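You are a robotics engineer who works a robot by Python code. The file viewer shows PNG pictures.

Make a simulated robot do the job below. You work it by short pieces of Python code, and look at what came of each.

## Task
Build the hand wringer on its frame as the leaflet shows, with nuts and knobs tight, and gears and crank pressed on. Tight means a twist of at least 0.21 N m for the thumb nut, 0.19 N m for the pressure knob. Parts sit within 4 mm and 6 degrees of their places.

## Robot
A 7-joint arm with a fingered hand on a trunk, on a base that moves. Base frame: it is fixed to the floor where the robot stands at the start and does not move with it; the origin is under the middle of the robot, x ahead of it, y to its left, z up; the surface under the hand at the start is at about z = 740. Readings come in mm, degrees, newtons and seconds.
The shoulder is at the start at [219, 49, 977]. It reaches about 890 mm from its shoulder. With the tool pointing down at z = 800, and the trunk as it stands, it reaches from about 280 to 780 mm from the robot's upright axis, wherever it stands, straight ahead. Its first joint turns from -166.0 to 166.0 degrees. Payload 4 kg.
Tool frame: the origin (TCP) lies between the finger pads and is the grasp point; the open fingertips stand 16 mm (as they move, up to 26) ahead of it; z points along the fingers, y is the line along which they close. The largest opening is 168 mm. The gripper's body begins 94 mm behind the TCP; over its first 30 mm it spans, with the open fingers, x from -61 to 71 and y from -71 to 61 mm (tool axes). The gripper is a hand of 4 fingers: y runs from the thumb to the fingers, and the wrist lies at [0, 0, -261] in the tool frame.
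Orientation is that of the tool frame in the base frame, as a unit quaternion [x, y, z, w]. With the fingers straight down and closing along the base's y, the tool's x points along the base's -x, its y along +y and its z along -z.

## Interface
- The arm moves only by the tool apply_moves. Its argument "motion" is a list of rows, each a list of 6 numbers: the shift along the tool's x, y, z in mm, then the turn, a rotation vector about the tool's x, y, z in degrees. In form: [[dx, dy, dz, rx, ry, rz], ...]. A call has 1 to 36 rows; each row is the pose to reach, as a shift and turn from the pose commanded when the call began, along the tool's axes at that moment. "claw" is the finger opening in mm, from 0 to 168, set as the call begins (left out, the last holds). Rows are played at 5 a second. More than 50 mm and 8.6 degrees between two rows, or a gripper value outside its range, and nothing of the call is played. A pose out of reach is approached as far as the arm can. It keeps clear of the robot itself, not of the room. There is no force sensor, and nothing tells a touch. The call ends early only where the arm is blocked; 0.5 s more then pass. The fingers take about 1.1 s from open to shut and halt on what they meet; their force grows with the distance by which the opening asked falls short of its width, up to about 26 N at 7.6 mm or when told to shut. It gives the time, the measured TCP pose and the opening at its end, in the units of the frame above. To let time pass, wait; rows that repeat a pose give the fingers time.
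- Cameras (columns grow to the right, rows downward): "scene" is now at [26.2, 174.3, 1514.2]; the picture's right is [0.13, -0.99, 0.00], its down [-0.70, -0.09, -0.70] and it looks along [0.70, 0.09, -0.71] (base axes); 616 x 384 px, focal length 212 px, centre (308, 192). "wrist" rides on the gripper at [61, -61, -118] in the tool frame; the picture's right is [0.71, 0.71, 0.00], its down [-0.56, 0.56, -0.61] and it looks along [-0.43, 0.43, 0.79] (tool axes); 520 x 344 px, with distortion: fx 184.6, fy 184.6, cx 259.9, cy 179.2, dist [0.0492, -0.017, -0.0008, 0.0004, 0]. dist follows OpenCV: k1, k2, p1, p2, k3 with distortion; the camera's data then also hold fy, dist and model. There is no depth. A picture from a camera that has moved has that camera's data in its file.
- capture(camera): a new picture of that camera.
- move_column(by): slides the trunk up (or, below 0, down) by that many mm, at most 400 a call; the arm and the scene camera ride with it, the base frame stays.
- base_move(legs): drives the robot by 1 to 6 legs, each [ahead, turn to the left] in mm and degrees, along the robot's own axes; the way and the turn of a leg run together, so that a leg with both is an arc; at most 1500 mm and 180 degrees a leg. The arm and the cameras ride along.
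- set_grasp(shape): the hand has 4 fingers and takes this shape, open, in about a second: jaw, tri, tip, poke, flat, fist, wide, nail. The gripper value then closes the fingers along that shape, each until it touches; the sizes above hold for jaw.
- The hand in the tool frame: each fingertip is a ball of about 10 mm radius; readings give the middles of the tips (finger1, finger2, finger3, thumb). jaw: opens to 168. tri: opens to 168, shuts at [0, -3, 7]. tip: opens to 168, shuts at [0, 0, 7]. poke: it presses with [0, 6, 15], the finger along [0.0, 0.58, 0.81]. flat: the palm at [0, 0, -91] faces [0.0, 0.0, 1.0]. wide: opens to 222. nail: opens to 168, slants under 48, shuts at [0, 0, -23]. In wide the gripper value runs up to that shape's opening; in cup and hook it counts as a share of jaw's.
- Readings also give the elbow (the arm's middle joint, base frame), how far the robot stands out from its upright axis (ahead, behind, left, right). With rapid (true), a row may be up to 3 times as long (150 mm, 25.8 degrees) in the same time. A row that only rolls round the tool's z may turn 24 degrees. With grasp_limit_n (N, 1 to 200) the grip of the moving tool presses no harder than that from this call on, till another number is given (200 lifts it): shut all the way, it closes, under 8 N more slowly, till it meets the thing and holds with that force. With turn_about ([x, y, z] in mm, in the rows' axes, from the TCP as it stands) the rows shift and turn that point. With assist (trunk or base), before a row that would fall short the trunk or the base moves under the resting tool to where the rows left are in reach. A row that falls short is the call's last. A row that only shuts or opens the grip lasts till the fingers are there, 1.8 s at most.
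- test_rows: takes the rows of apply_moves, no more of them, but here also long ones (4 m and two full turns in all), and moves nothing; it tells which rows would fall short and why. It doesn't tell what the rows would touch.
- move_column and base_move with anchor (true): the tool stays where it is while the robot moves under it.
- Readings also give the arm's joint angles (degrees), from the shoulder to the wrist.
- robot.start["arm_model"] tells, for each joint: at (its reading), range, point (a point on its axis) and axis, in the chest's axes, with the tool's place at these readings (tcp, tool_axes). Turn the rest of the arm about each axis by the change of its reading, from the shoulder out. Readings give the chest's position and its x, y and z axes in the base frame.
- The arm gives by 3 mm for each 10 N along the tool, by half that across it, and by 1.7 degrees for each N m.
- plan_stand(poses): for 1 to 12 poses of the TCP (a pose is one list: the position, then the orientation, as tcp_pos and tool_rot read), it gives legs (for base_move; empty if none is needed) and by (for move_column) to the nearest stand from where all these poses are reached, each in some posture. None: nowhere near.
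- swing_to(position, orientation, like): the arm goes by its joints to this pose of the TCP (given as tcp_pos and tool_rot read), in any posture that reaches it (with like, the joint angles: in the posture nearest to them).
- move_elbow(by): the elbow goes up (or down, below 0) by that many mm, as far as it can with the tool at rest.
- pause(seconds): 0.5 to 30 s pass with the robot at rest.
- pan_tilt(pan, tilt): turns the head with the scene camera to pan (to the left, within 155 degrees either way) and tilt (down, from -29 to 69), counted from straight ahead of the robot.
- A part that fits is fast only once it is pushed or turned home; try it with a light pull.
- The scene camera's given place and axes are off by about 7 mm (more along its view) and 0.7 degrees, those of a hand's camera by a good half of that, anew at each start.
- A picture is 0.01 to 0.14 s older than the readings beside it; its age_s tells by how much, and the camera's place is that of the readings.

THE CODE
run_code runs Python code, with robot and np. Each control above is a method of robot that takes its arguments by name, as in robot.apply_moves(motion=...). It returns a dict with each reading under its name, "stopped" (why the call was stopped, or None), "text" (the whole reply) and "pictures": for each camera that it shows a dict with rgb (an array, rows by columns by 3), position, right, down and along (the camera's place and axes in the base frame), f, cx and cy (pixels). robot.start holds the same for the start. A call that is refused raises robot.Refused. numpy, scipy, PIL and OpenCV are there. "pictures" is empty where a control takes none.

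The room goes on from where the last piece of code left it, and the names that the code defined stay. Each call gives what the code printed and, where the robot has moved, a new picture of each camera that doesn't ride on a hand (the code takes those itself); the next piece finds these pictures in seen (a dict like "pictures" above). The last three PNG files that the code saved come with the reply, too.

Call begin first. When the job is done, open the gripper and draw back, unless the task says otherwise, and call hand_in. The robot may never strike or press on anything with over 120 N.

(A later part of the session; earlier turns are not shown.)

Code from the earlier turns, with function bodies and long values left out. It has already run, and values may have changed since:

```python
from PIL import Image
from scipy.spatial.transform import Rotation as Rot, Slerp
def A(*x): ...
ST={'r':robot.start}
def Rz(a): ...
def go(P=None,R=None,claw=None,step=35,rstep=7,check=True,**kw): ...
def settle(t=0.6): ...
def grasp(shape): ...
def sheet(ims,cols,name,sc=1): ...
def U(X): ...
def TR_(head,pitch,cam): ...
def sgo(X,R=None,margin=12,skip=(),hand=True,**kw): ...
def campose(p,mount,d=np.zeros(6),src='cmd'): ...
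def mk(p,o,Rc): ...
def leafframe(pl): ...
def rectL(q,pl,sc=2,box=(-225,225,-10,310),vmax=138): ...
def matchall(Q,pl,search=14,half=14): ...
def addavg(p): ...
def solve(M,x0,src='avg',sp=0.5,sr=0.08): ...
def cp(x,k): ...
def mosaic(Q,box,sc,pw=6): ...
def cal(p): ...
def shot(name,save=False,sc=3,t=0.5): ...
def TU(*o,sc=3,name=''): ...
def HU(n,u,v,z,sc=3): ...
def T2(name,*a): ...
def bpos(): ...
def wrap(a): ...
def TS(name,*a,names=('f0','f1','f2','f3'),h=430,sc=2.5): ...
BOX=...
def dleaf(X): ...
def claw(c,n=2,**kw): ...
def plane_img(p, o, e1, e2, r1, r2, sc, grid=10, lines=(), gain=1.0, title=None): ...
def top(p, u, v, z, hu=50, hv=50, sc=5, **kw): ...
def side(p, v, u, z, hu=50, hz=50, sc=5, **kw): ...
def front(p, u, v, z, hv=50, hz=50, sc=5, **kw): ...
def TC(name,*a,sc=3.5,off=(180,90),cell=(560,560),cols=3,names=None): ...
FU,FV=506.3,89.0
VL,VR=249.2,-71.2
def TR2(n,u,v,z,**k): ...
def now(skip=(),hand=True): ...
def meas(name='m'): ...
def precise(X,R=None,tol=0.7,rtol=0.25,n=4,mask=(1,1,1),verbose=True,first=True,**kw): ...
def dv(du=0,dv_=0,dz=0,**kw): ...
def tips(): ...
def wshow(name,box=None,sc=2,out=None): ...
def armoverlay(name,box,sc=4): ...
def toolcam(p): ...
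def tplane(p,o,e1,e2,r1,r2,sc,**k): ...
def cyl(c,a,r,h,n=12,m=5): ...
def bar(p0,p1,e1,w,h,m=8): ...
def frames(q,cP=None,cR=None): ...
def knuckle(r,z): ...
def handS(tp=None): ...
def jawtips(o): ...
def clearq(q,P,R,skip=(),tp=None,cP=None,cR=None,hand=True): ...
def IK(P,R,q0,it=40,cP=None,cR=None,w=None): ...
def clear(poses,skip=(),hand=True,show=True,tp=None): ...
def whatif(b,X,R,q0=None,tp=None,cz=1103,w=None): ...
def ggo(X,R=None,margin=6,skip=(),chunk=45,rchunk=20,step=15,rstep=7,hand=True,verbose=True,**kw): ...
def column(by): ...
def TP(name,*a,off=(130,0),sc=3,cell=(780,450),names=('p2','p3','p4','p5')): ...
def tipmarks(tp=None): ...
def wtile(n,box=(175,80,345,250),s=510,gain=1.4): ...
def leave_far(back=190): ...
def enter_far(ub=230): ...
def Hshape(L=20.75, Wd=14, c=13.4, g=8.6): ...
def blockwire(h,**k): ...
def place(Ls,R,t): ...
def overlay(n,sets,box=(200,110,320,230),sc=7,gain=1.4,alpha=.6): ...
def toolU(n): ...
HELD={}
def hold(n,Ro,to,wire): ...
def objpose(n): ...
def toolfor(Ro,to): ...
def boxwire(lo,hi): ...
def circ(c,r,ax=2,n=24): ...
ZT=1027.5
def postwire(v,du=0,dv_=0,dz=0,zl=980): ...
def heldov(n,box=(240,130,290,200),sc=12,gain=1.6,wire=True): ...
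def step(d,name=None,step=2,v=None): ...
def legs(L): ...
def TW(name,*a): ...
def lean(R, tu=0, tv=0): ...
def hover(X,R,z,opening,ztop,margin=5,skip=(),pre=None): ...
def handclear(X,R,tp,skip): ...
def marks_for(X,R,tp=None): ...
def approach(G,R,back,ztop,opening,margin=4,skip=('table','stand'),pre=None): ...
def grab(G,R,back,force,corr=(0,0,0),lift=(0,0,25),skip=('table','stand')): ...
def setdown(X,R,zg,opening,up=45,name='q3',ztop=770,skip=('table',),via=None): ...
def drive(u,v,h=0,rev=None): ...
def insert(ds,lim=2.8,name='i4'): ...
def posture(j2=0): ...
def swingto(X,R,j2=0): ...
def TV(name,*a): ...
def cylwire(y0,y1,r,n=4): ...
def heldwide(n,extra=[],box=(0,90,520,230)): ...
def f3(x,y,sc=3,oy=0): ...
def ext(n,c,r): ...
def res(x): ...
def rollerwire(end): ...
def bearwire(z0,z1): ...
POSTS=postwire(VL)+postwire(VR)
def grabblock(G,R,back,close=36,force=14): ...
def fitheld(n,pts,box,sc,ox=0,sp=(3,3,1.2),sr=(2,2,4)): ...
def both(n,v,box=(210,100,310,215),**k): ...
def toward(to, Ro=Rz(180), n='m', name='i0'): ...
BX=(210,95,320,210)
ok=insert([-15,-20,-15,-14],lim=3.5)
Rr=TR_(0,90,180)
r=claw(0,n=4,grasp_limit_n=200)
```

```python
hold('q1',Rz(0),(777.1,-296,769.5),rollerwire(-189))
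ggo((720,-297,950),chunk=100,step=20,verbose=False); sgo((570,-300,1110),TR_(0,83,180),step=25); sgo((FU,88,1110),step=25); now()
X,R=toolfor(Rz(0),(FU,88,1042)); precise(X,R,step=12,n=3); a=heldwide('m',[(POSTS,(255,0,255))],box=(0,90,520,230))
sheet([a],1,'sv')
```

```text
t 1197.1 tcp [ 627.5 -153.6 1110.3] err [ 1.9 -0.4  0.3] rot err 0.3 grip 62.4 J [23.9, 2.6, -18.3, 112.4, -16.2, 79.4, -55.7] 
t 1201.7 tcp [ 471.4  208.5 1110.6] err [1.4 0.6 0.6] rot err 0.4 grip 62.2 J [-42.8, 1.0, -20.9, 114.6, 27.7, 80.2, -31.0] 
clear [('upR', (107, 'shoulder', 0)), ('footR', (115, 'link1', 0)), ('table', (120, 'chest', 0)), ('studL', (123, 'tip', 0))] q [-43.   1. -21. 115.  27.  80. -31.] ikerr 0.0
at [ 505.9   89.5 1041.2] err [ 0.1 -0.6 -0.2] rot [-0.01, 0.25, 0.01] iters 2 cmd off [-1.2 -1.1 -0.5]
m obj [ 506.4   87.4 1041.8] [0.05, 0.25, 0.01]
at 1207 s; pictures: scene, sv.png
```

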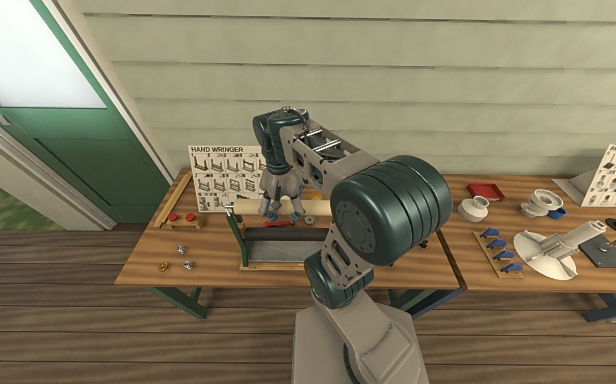

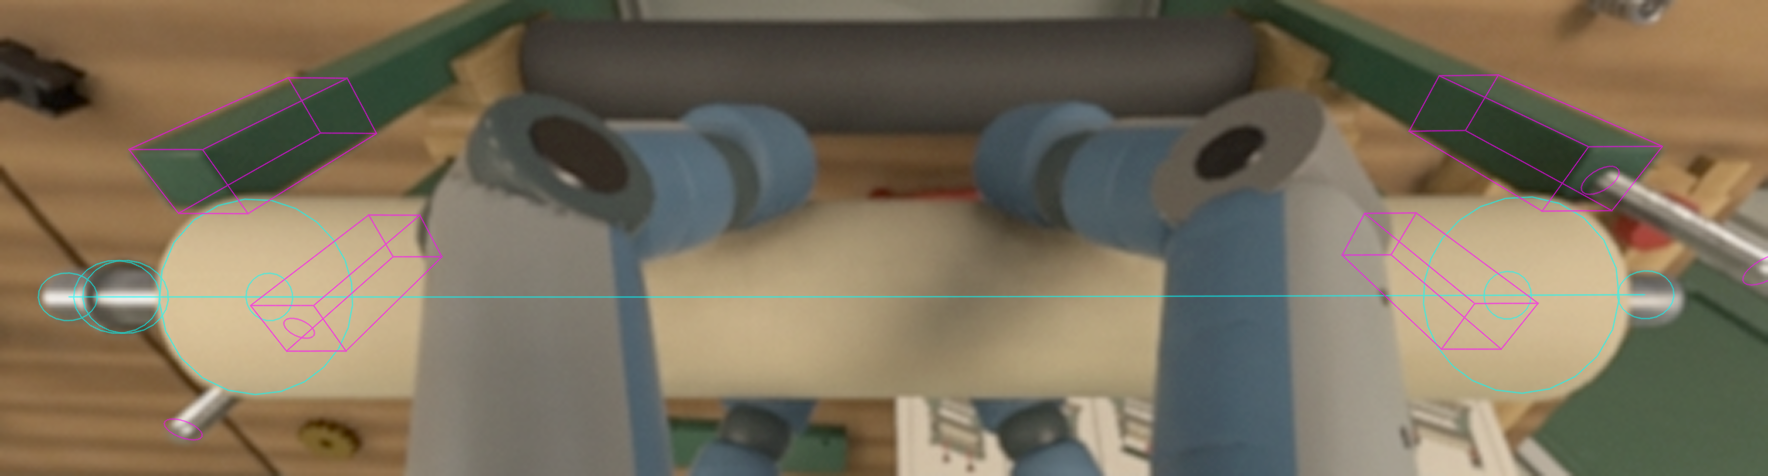

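```python
for z in (995,955):
    dv(0,0,z-objpose('m')[1][2],step=10,quiet=True); X,R=toolfor(Rz(0),(FU,87.8,z)); precise(X,R,first=False,n=3,tol=0.8); now(('roller1',))
a=heldwide('m',[(bearwire(890,935.5),(255,0,255))],box=(0,90,520,230))
step((0,0,-11),'i0',4)
for k in range(7):
    P=step((0,0,-2.5),'i1',1.3)
    if U(P-ST['P'])[2]>3.5: break
sheet([a,heldwide('i1',[(bearwire(890,935.5),(255,0,255))],box=(0,90,520,230))],1,'sv')
```

```text
at [505.   90.  994.8] err [-0.8  0.   0.4] rot [0.17, -0.18, 0.05] iters 2 cmd off [-0.9 -0.7  0.3]
clear [('upL', (91, 'fing', 0)), ('upR', (93, 'fing', 0)), ('studL', (97, 'fing', 0)), ('studR', (97, 'fing', 0))] q [-37.   4. -13. 131.   0.  62. -12.] ikerr 0.0
at [505.5  89.7 954.6] err [-0.3 -0.3  0.3] rot [-0.43, -0.14, -0.0] iters 2 cmd off [-1.1 -1.1 -0.8]
clear [('upL', (91, 'fing', 0)), ('upR', (92, 'fing', 0)), ('studR', (99, 'fing', 0)), ('studL', (100, 'fing', 0))] q [-37.   3.  -9. 136.   1.  54. -12.] ikerr 0.0
m obj [506.   87.5 955.3] [-0.45, -0.04, -0.0]
meas [505.2  89.9 944.3] meas-cmd [0.4 1.1 1.7] obj [505.7  87.7 944.9] grip 61.1
meas [504.3  89.9 940.8] meas-cmd [-0.4  1.1  0.7] obj [504.8  87.7 941.4] grip 61.1
meas [504.3  89.4 937.6] meas-cmd [-0.4  0.6  0.1] obj [504.8  87.3 938.3] grip 61.1
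meas [504.5  90.2 934.1] meas-cmd [-0.2  1.4 -0.9] obj [505.1  88.1 934.8] grip 61.8
meas [505.1  90.1 932.9] meas-cmd [0.4 1.3 0.4] obj [505.6  87.9 933.6] grip 62.0
meas [505.1  89.7 932.8] meas-cmd [0.4 0.9 2.8] obj [505.6  87.5 933.5] grip 62.0
meas [505.2  89.6 932.5] meas-cmd [0.5 0.8 5. ] obj [505.7  87.4 933.2] grip 62.1
i1 obj [505.7  87.4 933.2] [-0.29, -0.32, -0.02]
at 1227 s; pictures: scene, sv.png
```

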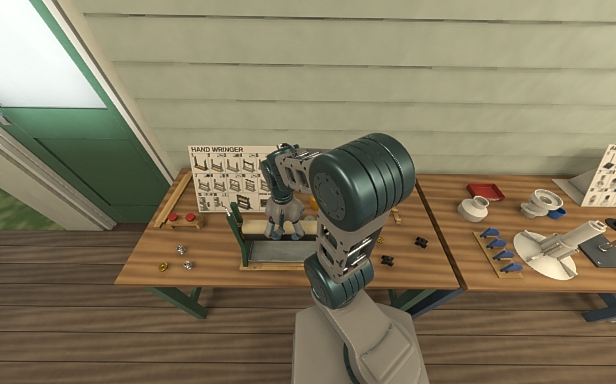

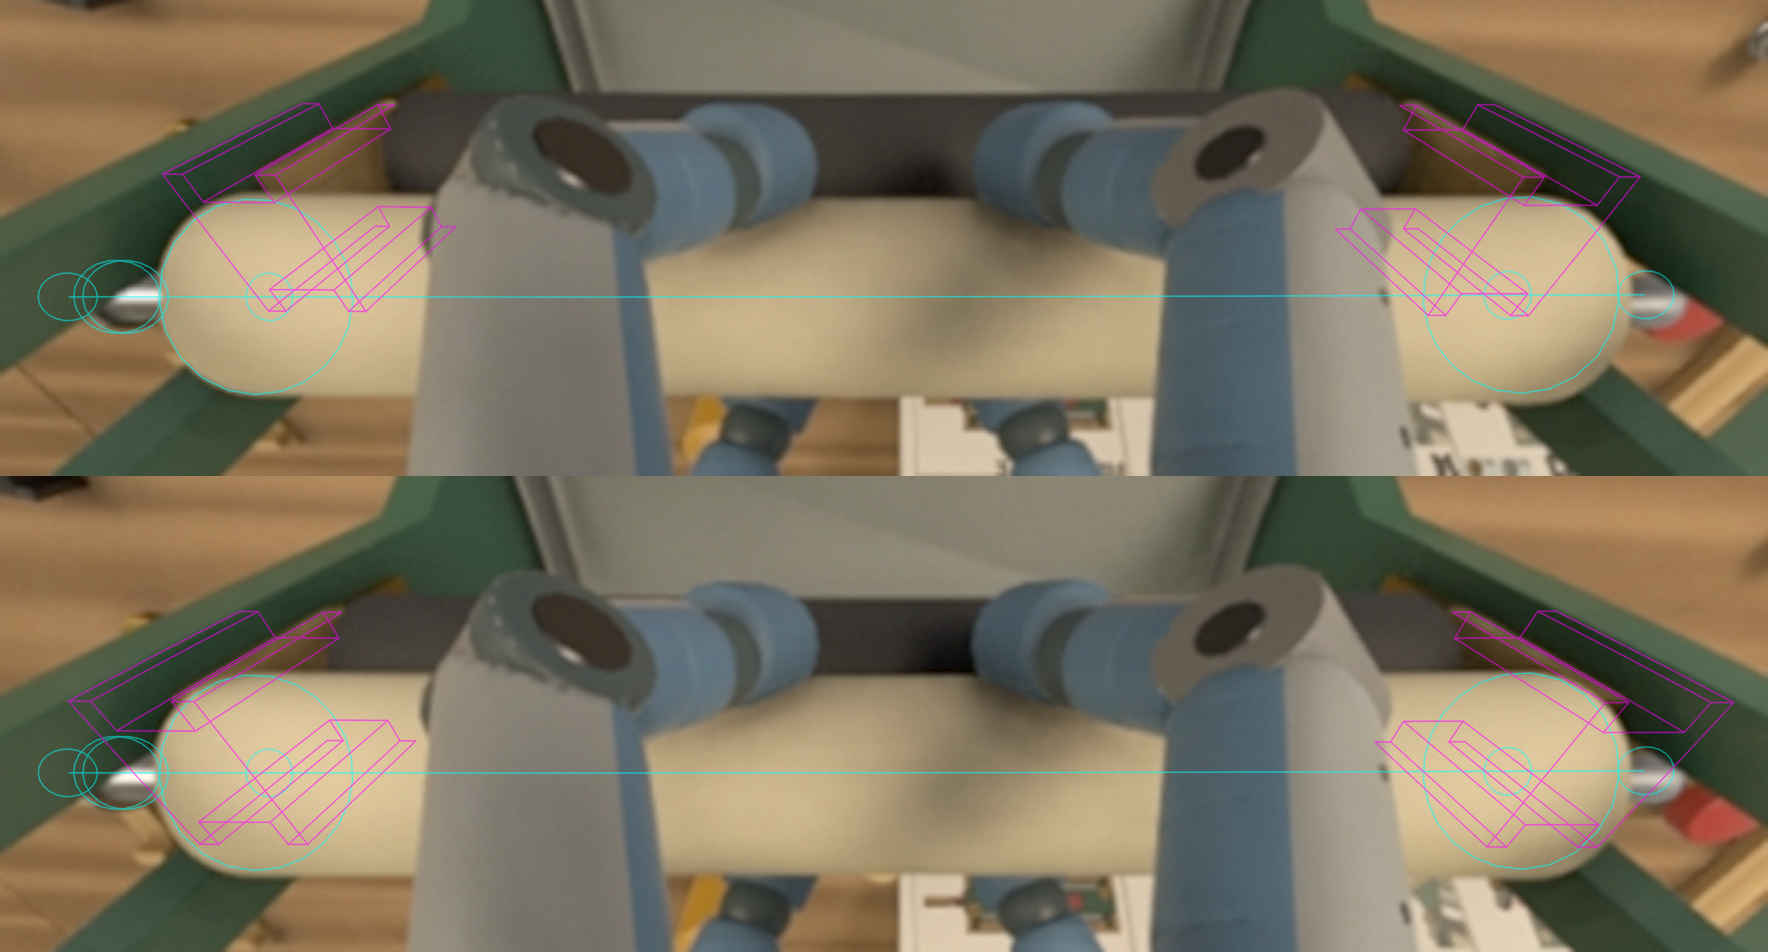

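```python
dv(0,0,4,step=2,quiet=True); claw(75,n=3); claw(100,n=3); HELD.clear(); dv(0,0,60,step=15,quiet=True); claw(4)
BOX['roller2']=((484,-56,911),(529,234,957)); BOX['shaft2']=((500,-102,928),(512,-56,940))
ggo((530,89,1110),TR_(0,84,180),chunk=100,step=30,verbose=False)
sgo((585,250,1100),TR_(15,84,165),quiet=True); shot('e1')
sgo((585,-75,1100),TR_(0,84,180),quiet=True); shot('e0')
sgo((530,-280,1050),TR_(0,86,180),quiet=True); ggo((530,-295,880),TR_(0,90,180),chunk=80,step=25); shot('e2')
ggo((610,-462,880),chunk=80,step=25); shot('e3')
sheet([top('e1',506,240,934,40,50,6,gain=1.3),top('e0',506,-75,934,40,50,6,gain=1.3),top('e2',480,-295,765,40,50,6,gain=1.7),top('e3',560,-462,765,40,50,6,gain=1.7)],2,'sv')
```

```text
clear [('blackA', (83, 'tip', 0)), ('upR', (110, 'shoulder', 0)), ('table', (121, 'chest', 0)), ('footR', (121, 'link1', 0))] q [ 17.  10.   0. 145.  -0.  35. -72.] ikerr 0.0
clear [('blackB', (81, 'tip', 0)), ('table', (121, 'chest', 0)), ('rack', (123, 'tip', 0)), ('blackA', (147, 'link1', 0))] q [ 29.   9.  27. 107.  -0.  46. -83.] ikerr 0.0
at 1252 s; pictures: scene, sv.png
```

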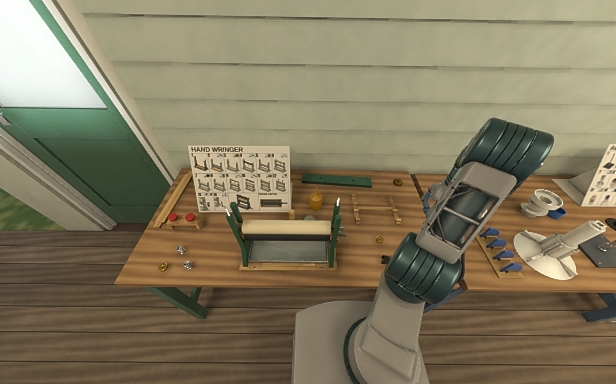

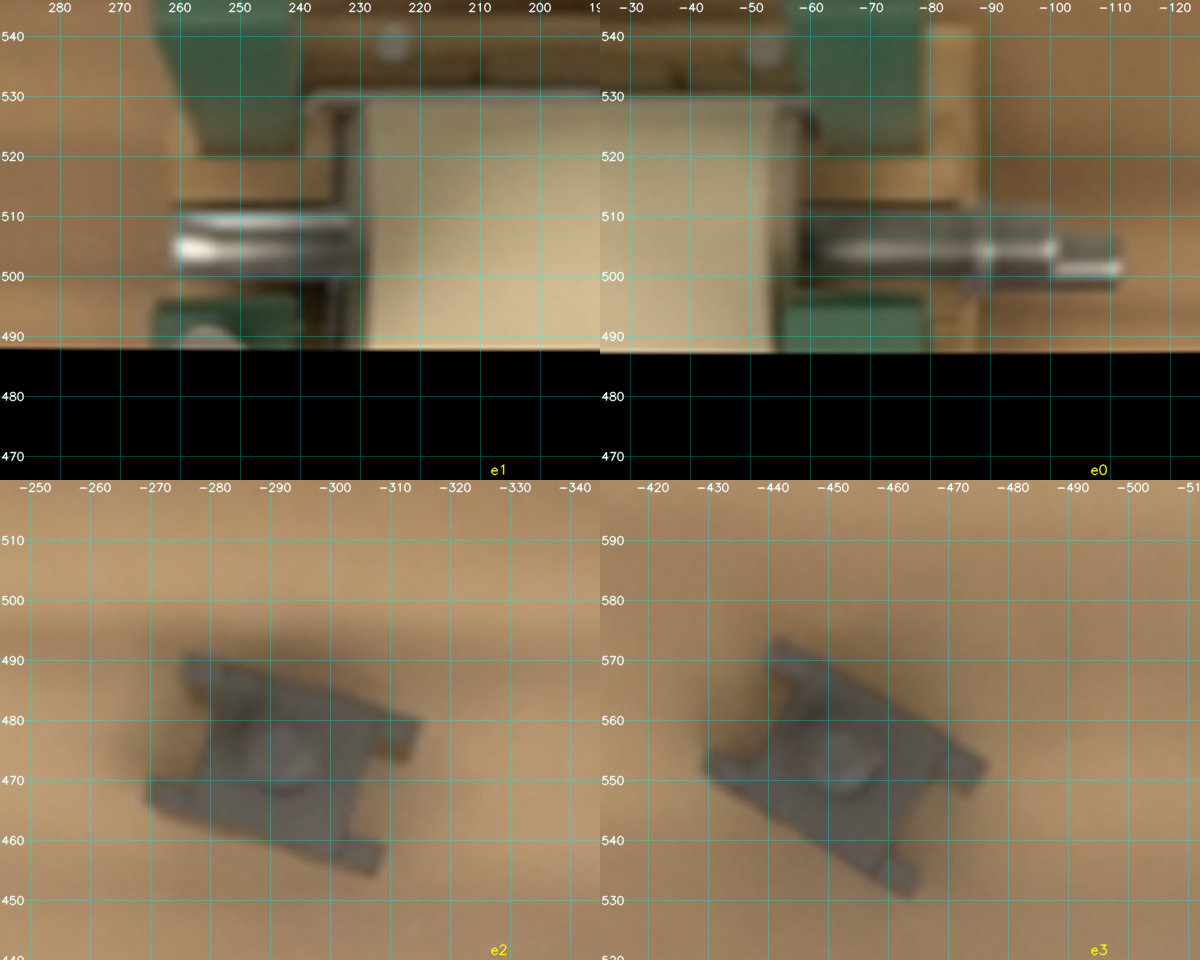

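```python
BOX['nutA']=((550,-298,740),(582,-266,753)); BOX['blackB']=((530,-477,740),(574,-428,778)); del BOX['blackA']
grasp('tip'); claw(42)
Rp=TR_(0,90,73.3+45); G=A(472.6,-291.9,763)
ggo((480,-300,870),Rp,chunk=80,step=25,verbose=False); ggo((472.6,-291.9,805),verbose=False); precise((472.6,-291.9,796),Rp,n=3); now(('table',))
BLK=blockwire(22,Wd=13.2,c=13.3,g=8.5)+[circ((0,0,22),5.5),circ((0,0,34),5.5)]
sheet([overlay('m',[(place(BLK,Rz(73.3),A(472.6,-291.9,742)),(0,255,255))],box=(225,110,305,190),sc=8,gain=1.8),top('m',473,-292,764,40,40,8,gain=1.8,lines=marks_for(G,Rp))],2,'sv')
```

```text
at [ 473.3 -292.3  795.5] err [ 0.7 -0.4 -0.5] rot [-0.31, -0.12, 0.06] iters 2 cmd off [-0.  -1.4 -0.4]
clear [('nutA', (49, 'tip', 0)), ('upR', (74, 'shoulder', 0)), ('shaft1', (74, 'tip', 0)), ('base', (80, 'tip', 0))] q [-18.  71.  23. 142.   0.  15. -37.] ikerr 0.0
at 1266 s; pictures: scene, sv.png
```

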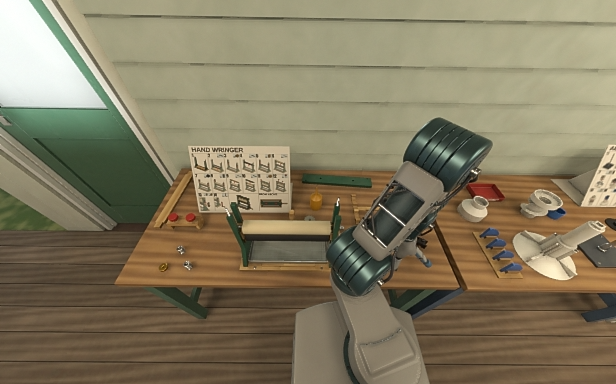

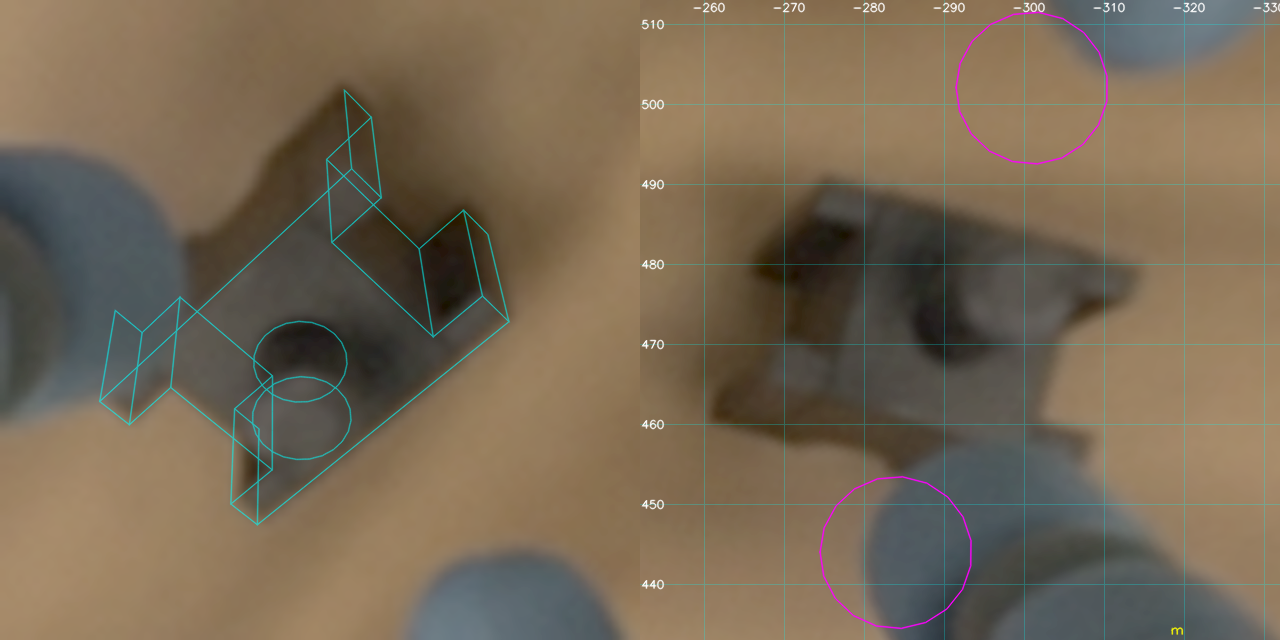

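```python
grabblock(G,Rp,33,close=12,force=14)
hold('q1',Rz(73.3),(472.8,-291.7,742),BLK)
a=heldov('q2',box=(225,125,305,205),sc=8,gain=1.8)
ggo((500,-290,950),chunk=80,step=25,verbose=False); sgo((540,-260,1110),TR_(0,84,170),quiet=True,step=25); posture(0)
X,R=toolfor(Rz(180),(FU,VR,1085)); sgo(X,R,quiet=True,step=25); now()
X,R=toolfor(Rz(180),(FU,VR,ZT+10)); precise(X,R,step=12,n=3)
def both(n,v,box=BX,gain=1.7,**k):
    Ro,to=objpose(n); print('obj',to,'rot',np.degrees(Rot.from_matrix(Ro@Rz(180)).as_rotvec()).round(2).tolist())
    return overlay(n,[(place(HELD['wire'],Ro,to),(0,255,255)),(postwire(v,**k),(255,0,255))],box=box,gain=gain)
sheet([both('m',VR),overlay('m',[],box=BX,gain=1.7)],2,'sv')
```

```text
at [ 473.8 -292.2  763.3] err [ 1.2 -0.3  0.3] rot [0.22, 0.06, 0.07] iters 2 cmd off [ 0.8 -0.4  0.9]
25.4 [[104.1, 0.4, 1.8], [0.2, 20.1, 6.9], [-109.3, 0.4, -0.3], [0.1, -19.8, 4.5]]
24.6 [[96.1, -0.2, 5.6], [0.2, 20.1, 6.9], [-109.3, 0.4, -0.3], [-0.4, -19.9, 5.5]]
like [ 22.   0. -27. 119. -17.  82. -40.] 0.2
t 1282.4 tcp [ 586.3 -121.4 1110.2] err [-0.6  0.2  0.2] rot err 0.1 grip 24.4 J [21.1, 0.6, -27.1, 118.9, -15.7, 82.3, -41.2] 
clear [('studR', (31, 'tip', 0)), ('upR', (61, 'tip', 0)), ('footR', (88, 'link1', 0)), ('roller1', (101, 'link1', 0))] q [ -7.  -9. -31. 122.  -6.  89. -68.] ikerr 0.1
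at [ 507.8  -70.2 1057.9] err [ 1.4 -0.1 -0.5] rot [-0.23, -0.11, -0.05] iters 2 cmd off [ 1.  -1.1 -0.5]
obj [ 507.7  -71.3 1037. ] rot [-0.25, -0.05, -0.05]
at 1288 s; pictures: scene, sv.png
```

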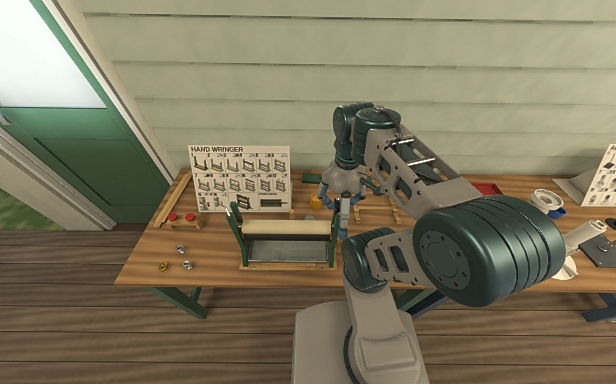

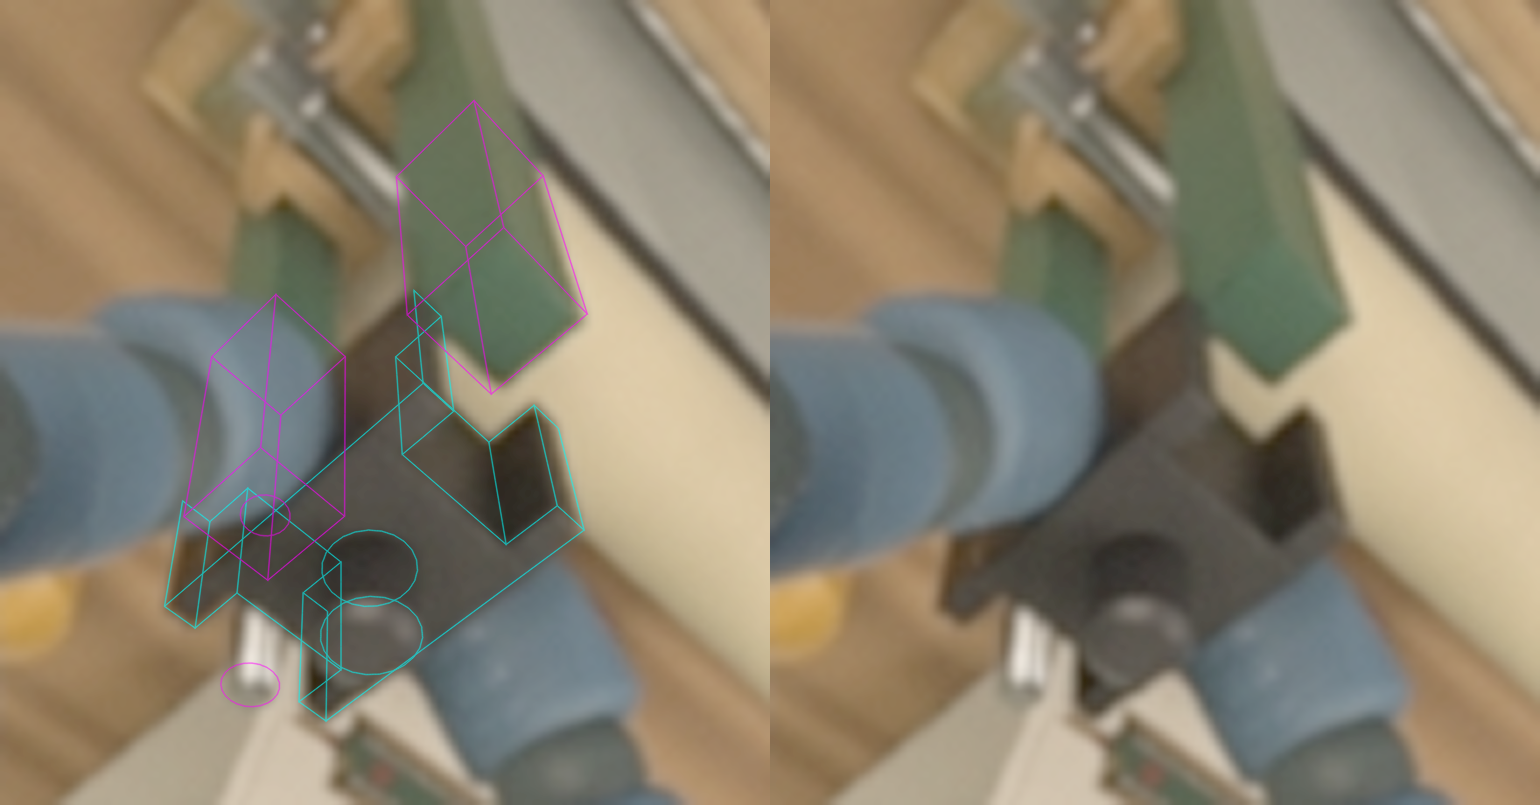

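```python
toward((FU+0.3,VR+0.2,ZT+3),name='i1'); a=both('i1',VR)
o=objpose('i1')[1]; dv((FU+0.3-o[0])*.6,(VR+0.2-o[1])*.6,0,quiet=True,check=False)
ok=insert([-5,-4,-4,-5],lim=3.2)
sheet([a,both('i4',VR)],2,'sv')
```

```text
obj [ 506.   -71.1 1031.1] rot [0.2, 0.15, -0.04]
meas [ 507.3  -70.3 1046.7] meas-cmd [0.7 0.6 0.4] obj [ 507.1  -71.3 1025.9] grip 24.3
meas [ 507.3  -69.9 1042.4] meas-cmd [0.6 0.9 0. ] obj [ 507.1  -71.  1021.5] grip 24.3
meas [ 505.9  -68.8 1038.5] meas-cmd [-0.8  2.   0.1] obj [ 505.7  -69.8 1017.6] grip 24.9
meas [ 506.6  -70.2 1033.7] meas-cmd [-0.1  0.7  0.4] obj [ 506.4  -71.2 1012.8] grip 25.0
obj [ 506.4  -71.2 1012.8] rot [0.2, 0.1, -0.04]
at 1296 s; pictures: scene, sv.png
```

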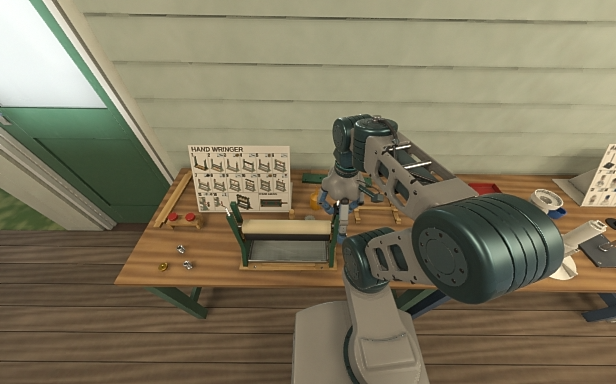

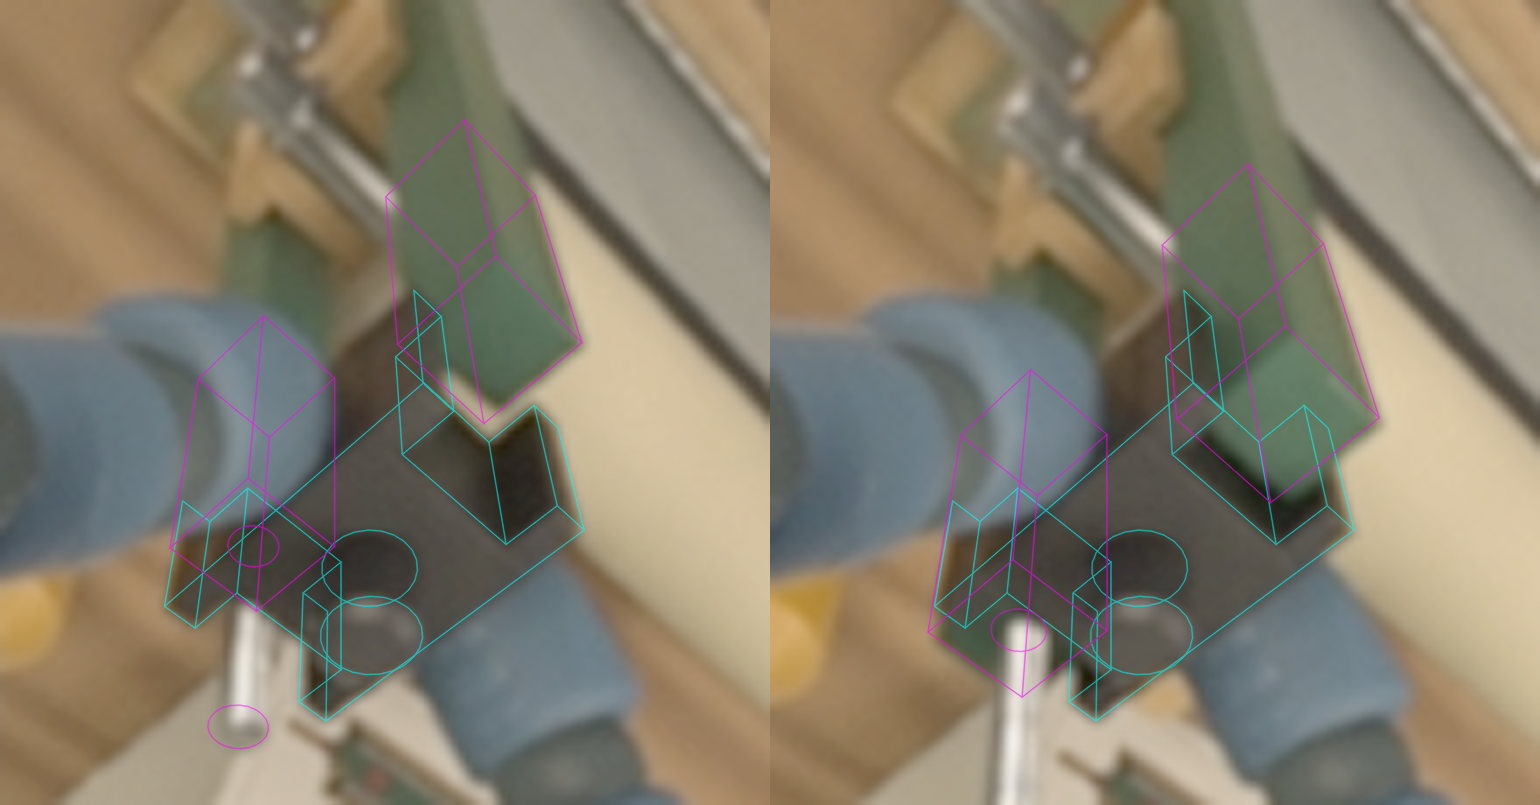

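```python
ok=insert([-15,-20,-15],lim=3.5); now(('upR',))
if ok:
    claw(48,n=4); settle(1.0); HELD.clear(); dv(0,0,130,step=20,quiet=True); claw(42)
    sgo((540,-260,1110),TR_(0,82,170),quiet=True); del BOX['blackB']
    Rp=TR_(0,90,58.8+45); G=A(552,-452.7,763)
    ggo((550,-440,900),Rp,chunk=80,step=30,verbose=False); ggo((552,-452.7,805),verbose=False); precise((552,-452.7,796),Rp,n=3); now(('table',))
    sheet([overlay('m',[(place(BLK,Rz(58.8),A(552,-452.7,742)),(0,255,255))],box=(225,110,305,190),sc=8,gain=1.8),top('m',552,-453,764,40,40,8,gain=1.8,lines=marks_for(G,Rp))],2,'sv')
```

```text
meas [ 506.3  -70.3 1018.6] meas-cmd [-0.4  0.5  0.3] obj [506.1 -71.3 997.8] grip 25.0
meas [505.8 -69.5 998.5] meas-cmd [-0.8  1.3  0.2] obj [505.6 -70.5 977.6] grip 25.0
meas [507.2 -70.1 983.9] meas-cmd [0.5 0.7 0.6] obj [507.  -71.1 963. ] grip 25.1
clear [('studR', (10, 'palm', 0)), ('roller2', (11, 'tip', 0)), ('shaft2', (28, 'tip', 0)), ('roller1', (59, 'tip', 0))] q [ -6. -12. -27. 144.  -0.  63. -72.] ikerr 0.0
at [ 552.7 -452.7  796.6] err [ 0.7 -0.   0.6] rot [0.04, 0.08, 0.04] iters 1 cmd off [-0.2 -1.2  0. ]
clear [('rack', (48, 'tip', 0)), ('nutA', (70, 'tip', 0)), ('base', (148, 'chest', 0)), ('footR', (164, 'chest', 0))] q [ 50. -18.  32. 121.  -0.  27.  -2.] ikerr 0.0
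at 1320 s; pictures: scene, sv.png
```

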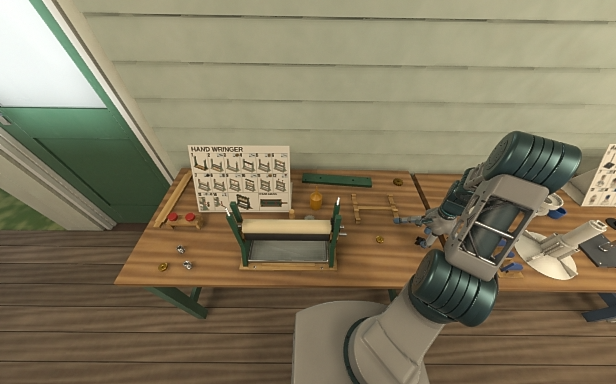

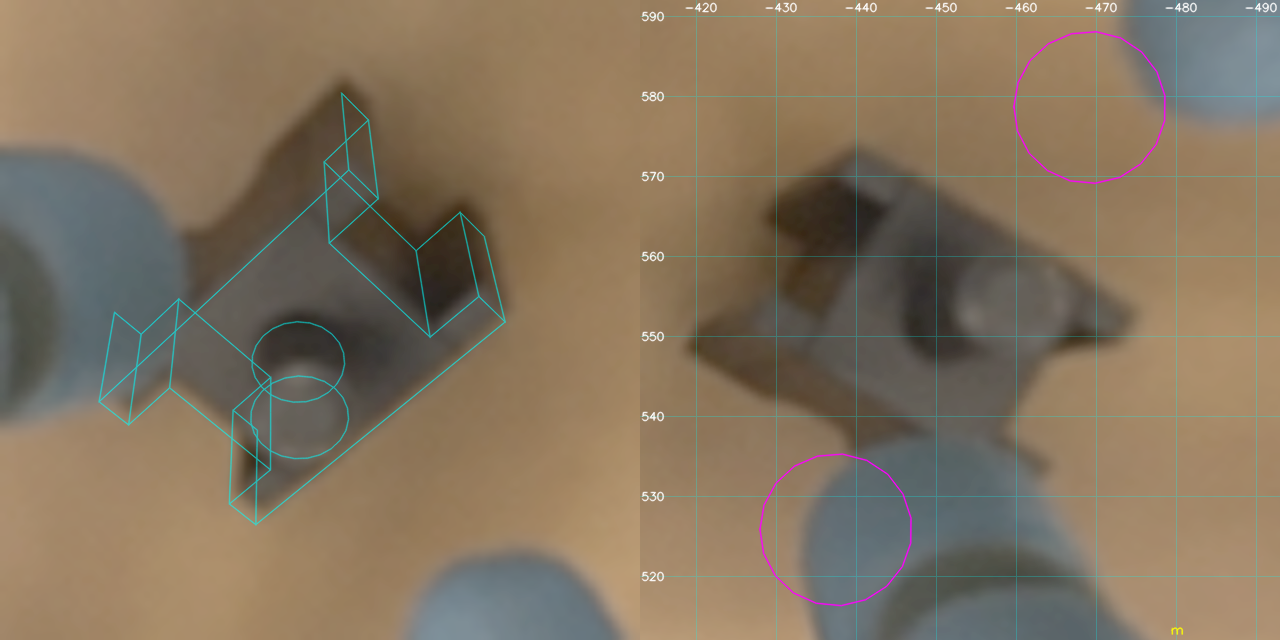

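```python
G=A(552.6,-451.7,763); grabblock(G,Rp,33,close=12,force=14)
hold('q1',Rz(58.8),(552.6,-451.7,742),BLK)
ggo((550,-430,950),chunk=80,step=25,verbose=False); sgo((550,-260,1115),TR_(0,82,170),quiet=True,step=25); swingto((540,-146,1125),TR_(0,80,200))
legs([[-80,0]]); drive(30,220,0,rev=False)
X,R=toolfor(Rz(180),(FU,VL,1085)); sgo(X,R,quiet=True,step=25); now()
X,R=toolfor(Rz(180),(FU,VL,1068)); precise(X,R,step=12,n=3)
sheet([both('m',VL),overlay('m',[],box=BX,gain=1.7)],2,'sv')
```

```text
at [ 552.4 -451.   764.2] err [-0.2  0.7  1.2] rot [0.08, 0.08, 0.06] iters 2 cmd off [-0.5 -0.4  0.6]
22.0 [[102.9, -0.5, 3.5], [0.4, 20.6, 7.6], [-99.6, 0.4, 4.3], [-0.3, -19.3, 5.8]]
21.8 [[100.1, 0.3, 3.8], [0.4, 20.6, 7.6], [-97.1, 0.8, 5.3], [-0.3, -19.3, 5.8]]
like [  0.  -0. -36. 122.   0.  84. -65.] 0.1 clear 69
t 1335.4 tcp [ 560.2  -10.1 1125.5] err [0.9 0.9 0.5] rot err 0.1 grip 21.9 J [0.2, -0.9, -35.2, 121.6, 1.3, 83.7, -65.5] 
base [142.2, -115.5, 14.0] -> [60.1, -131.5, 14.1] None stands out [537.0, 262.0, 267.0, 267.0]
t 1337.3 tcp [ 482.2  -29.3 1124.9] err [ 0.3 -0.3  0.1] rot err 0.0 grip 21.9 J [0.4, -1.2, -34.7, 121.3, 1.2, 83.5, -65.2] 
stand [  26.5 -142.     0.1]
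t 1349.2 tcp [ 390.6  317.8 1124.8] err [-0.3  0.6  0. ] rot err 0.0 grip 21.9 J [0.3, -0.9, -34.9, 121.3, 1.3, 83.8, -65.5] 
stand [ 20.9 215.6  -0.4]
clear [('studL', (34, 'tip', 0)), ('upL', (63, 'tip', 0)), ('roller2', (133, 'tip', 0)), ('footL', (147, 'link1', 0))] q [ -2.  -6. -13. 108.   3.  85. -86.] ikerr 0.0
at [ 505.4  249.4 1089.8] err [-0.9  0.7  0.1] rot [0.35, 0.1, -0.01] iters 2 cmd off [-1.3  0.5 -0.6]
obj [ 505.4  250.  1068.1] rot [0.36, 0.01, -0.01]
at 1354 s; pictures: scene, sv.png
```

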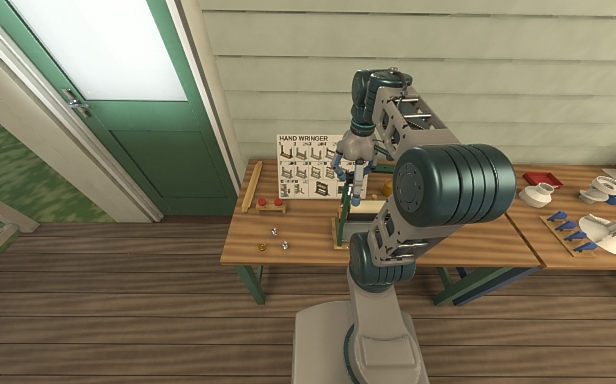

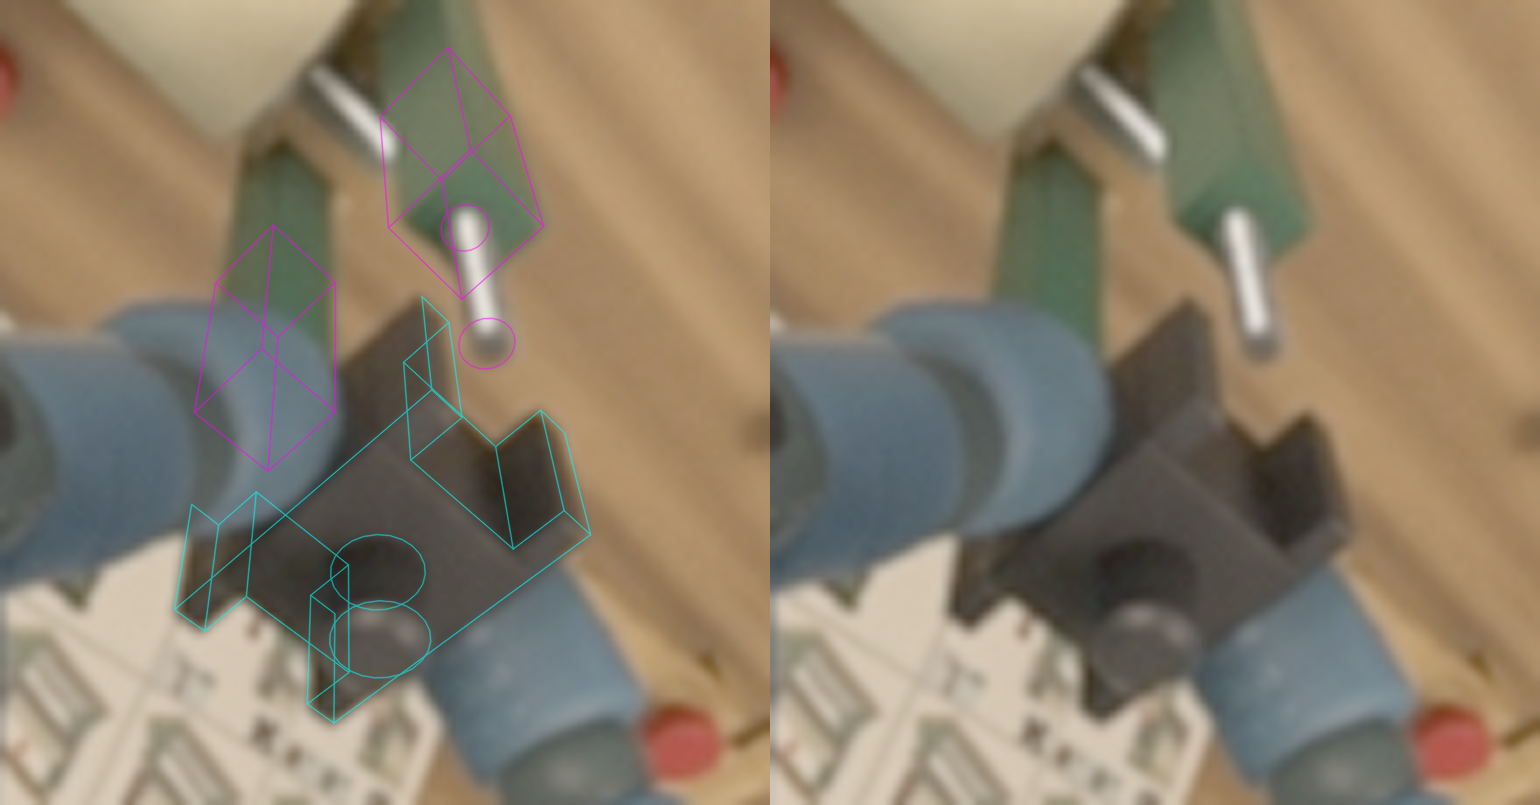

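```python
HELD['t']=HELD['t']+HELD['R']@A(-0.35,0.1,0)
toward((FU,VL,1048),name='i0'); toward((FU,VL,ZT+3),n='i0',name='i1'); a=both('i1',VL)
o=objpose('i1')[1]; dv((FU-o[0])*.6,(VL-o[1])*.6,0,quiet=True,check=False)
ok=insert([-5,-4,-4,-5],lim=3.2)
sheet([a,both('i4',VL)],2,'sv')
```

```text
obj [ 507.1  249.  1029.5] rot [-0.11, -0.06, -0.06]
meas [ 506.4  249.3 1046.4] meas-cmd [ 0.5 -0.   0.2] obj [ 506.8  249.5 1024.8] grip 22.1
meas [ 505.7  249.2 1042.9] meas-cmd [-0.2 -0.1  0.6] obj [ 506.   249.5 1021.2] grip 22.1
meas [ 506.8  249.2 1039.2] meas-cmd [ 0.9 -0.1  0.9] obj [ 507.2  249.5 1017.5] grip 22.1
meas [ 506.2  248.1 1033.5] meas-cmd [ 0.3 -1.2  0.2] obj [ 506.5  248.4 1011.8] grip 22.1
obj [ 506.5  248.4 1011.8] rot [-0.14, -0.06, -0.06]
at 1365 s; pictures: scene, sv.png
```

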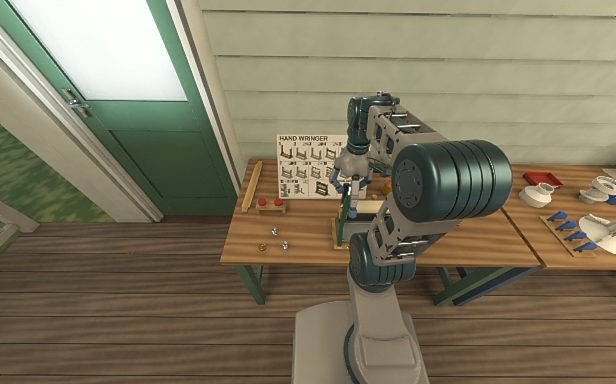

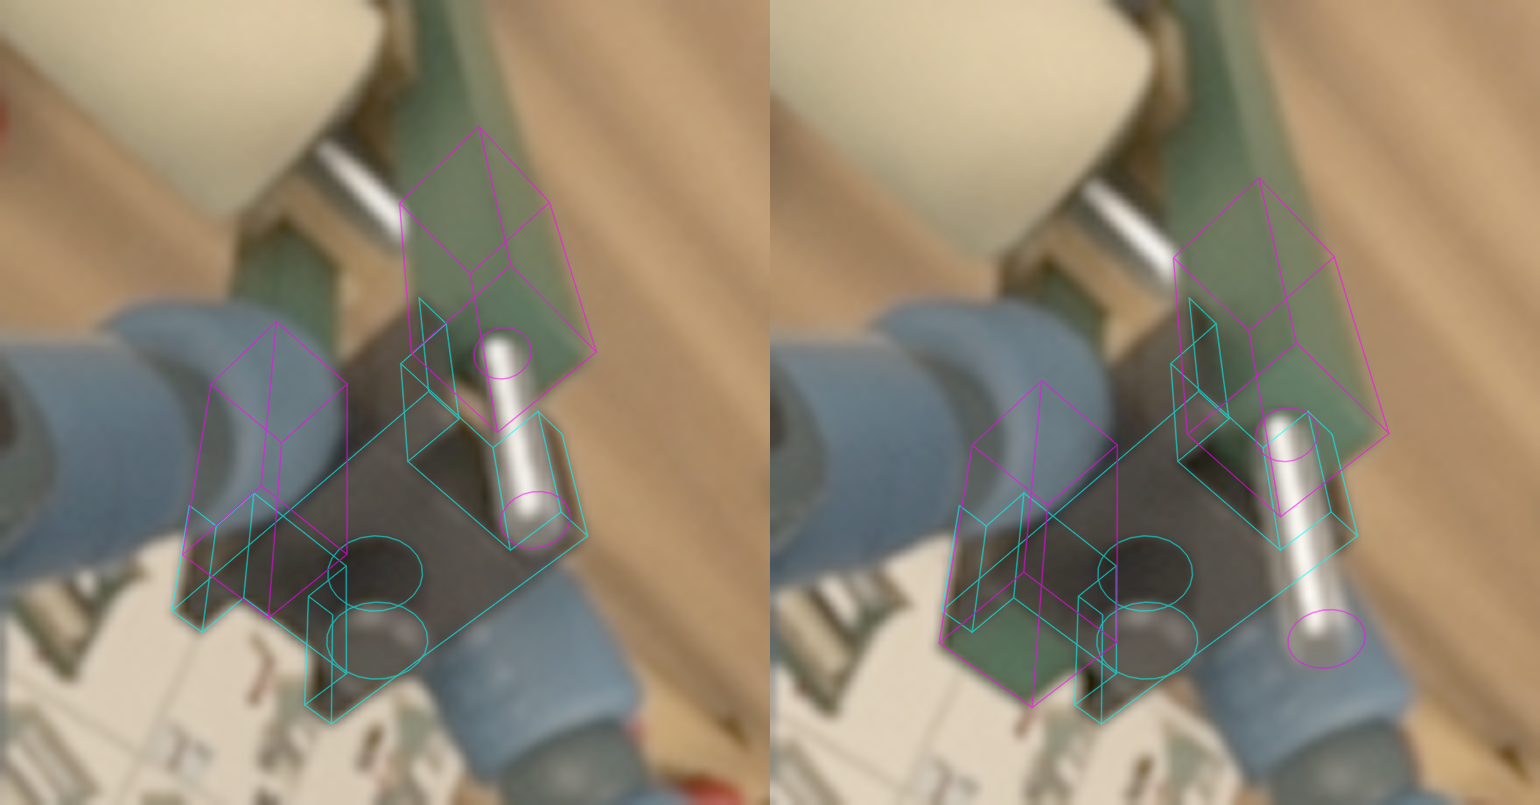

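```python
import inspect
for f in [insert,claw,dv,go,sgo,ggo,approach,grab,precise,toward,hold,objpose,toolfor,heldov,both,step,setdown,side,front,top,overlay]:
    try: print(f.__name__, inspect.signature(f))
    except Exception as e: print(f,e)
print(ST.__doc__)
ok=insert([-15,-20,-15],lim=3.5)
print(ok)
```

```text
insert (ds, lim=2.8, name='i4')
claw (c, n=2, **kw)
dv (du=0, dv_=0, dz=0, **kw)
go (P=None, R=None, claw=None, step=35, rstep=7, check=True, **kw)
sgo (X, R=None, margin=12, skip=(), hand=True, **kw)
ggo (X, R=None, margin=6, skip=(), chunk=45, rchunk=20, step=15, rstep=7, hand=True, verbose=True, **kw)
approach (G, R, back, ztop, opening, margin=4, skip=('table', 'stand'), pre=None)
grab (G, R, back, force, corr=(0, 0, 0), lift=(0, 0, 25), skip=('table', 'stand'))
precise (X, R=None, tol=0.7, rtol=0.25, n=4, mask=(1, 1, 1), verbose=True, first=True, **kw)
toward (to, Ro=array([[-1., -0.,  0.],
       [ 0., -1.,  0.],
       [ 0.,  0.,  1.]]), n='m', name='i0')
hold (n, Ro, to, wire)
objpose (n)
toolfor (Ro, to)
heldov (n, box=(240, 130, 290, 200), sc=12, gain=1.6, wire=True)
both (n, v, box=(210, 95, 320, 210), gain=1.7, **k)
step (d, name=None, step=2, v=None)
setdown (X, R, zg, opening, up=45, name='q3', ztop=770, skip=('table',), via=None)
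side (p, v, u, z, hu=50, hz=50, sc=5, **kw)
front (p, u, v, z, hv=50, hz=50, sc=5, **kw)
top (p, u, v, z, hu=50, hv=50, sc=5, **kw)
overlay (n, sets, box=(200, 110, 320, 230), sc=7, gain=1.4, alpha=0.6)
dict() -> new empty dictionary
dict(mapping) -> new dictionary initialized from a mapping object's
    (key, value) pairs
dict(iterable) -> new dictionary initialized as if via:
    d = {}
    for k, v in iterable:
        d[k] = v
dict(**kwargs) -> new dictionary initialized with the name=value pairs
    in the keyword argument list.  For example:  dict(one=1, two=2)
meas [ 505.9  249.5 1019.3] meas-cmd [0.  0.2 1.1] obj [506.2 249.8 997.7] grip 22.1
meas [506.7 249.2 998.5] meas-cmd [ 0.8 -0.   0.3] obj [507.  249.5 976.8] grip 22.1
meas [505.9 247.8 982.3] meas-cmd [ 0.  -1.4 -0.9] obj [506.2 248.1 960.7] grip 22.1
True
at 1370 s; pictures: scene
```

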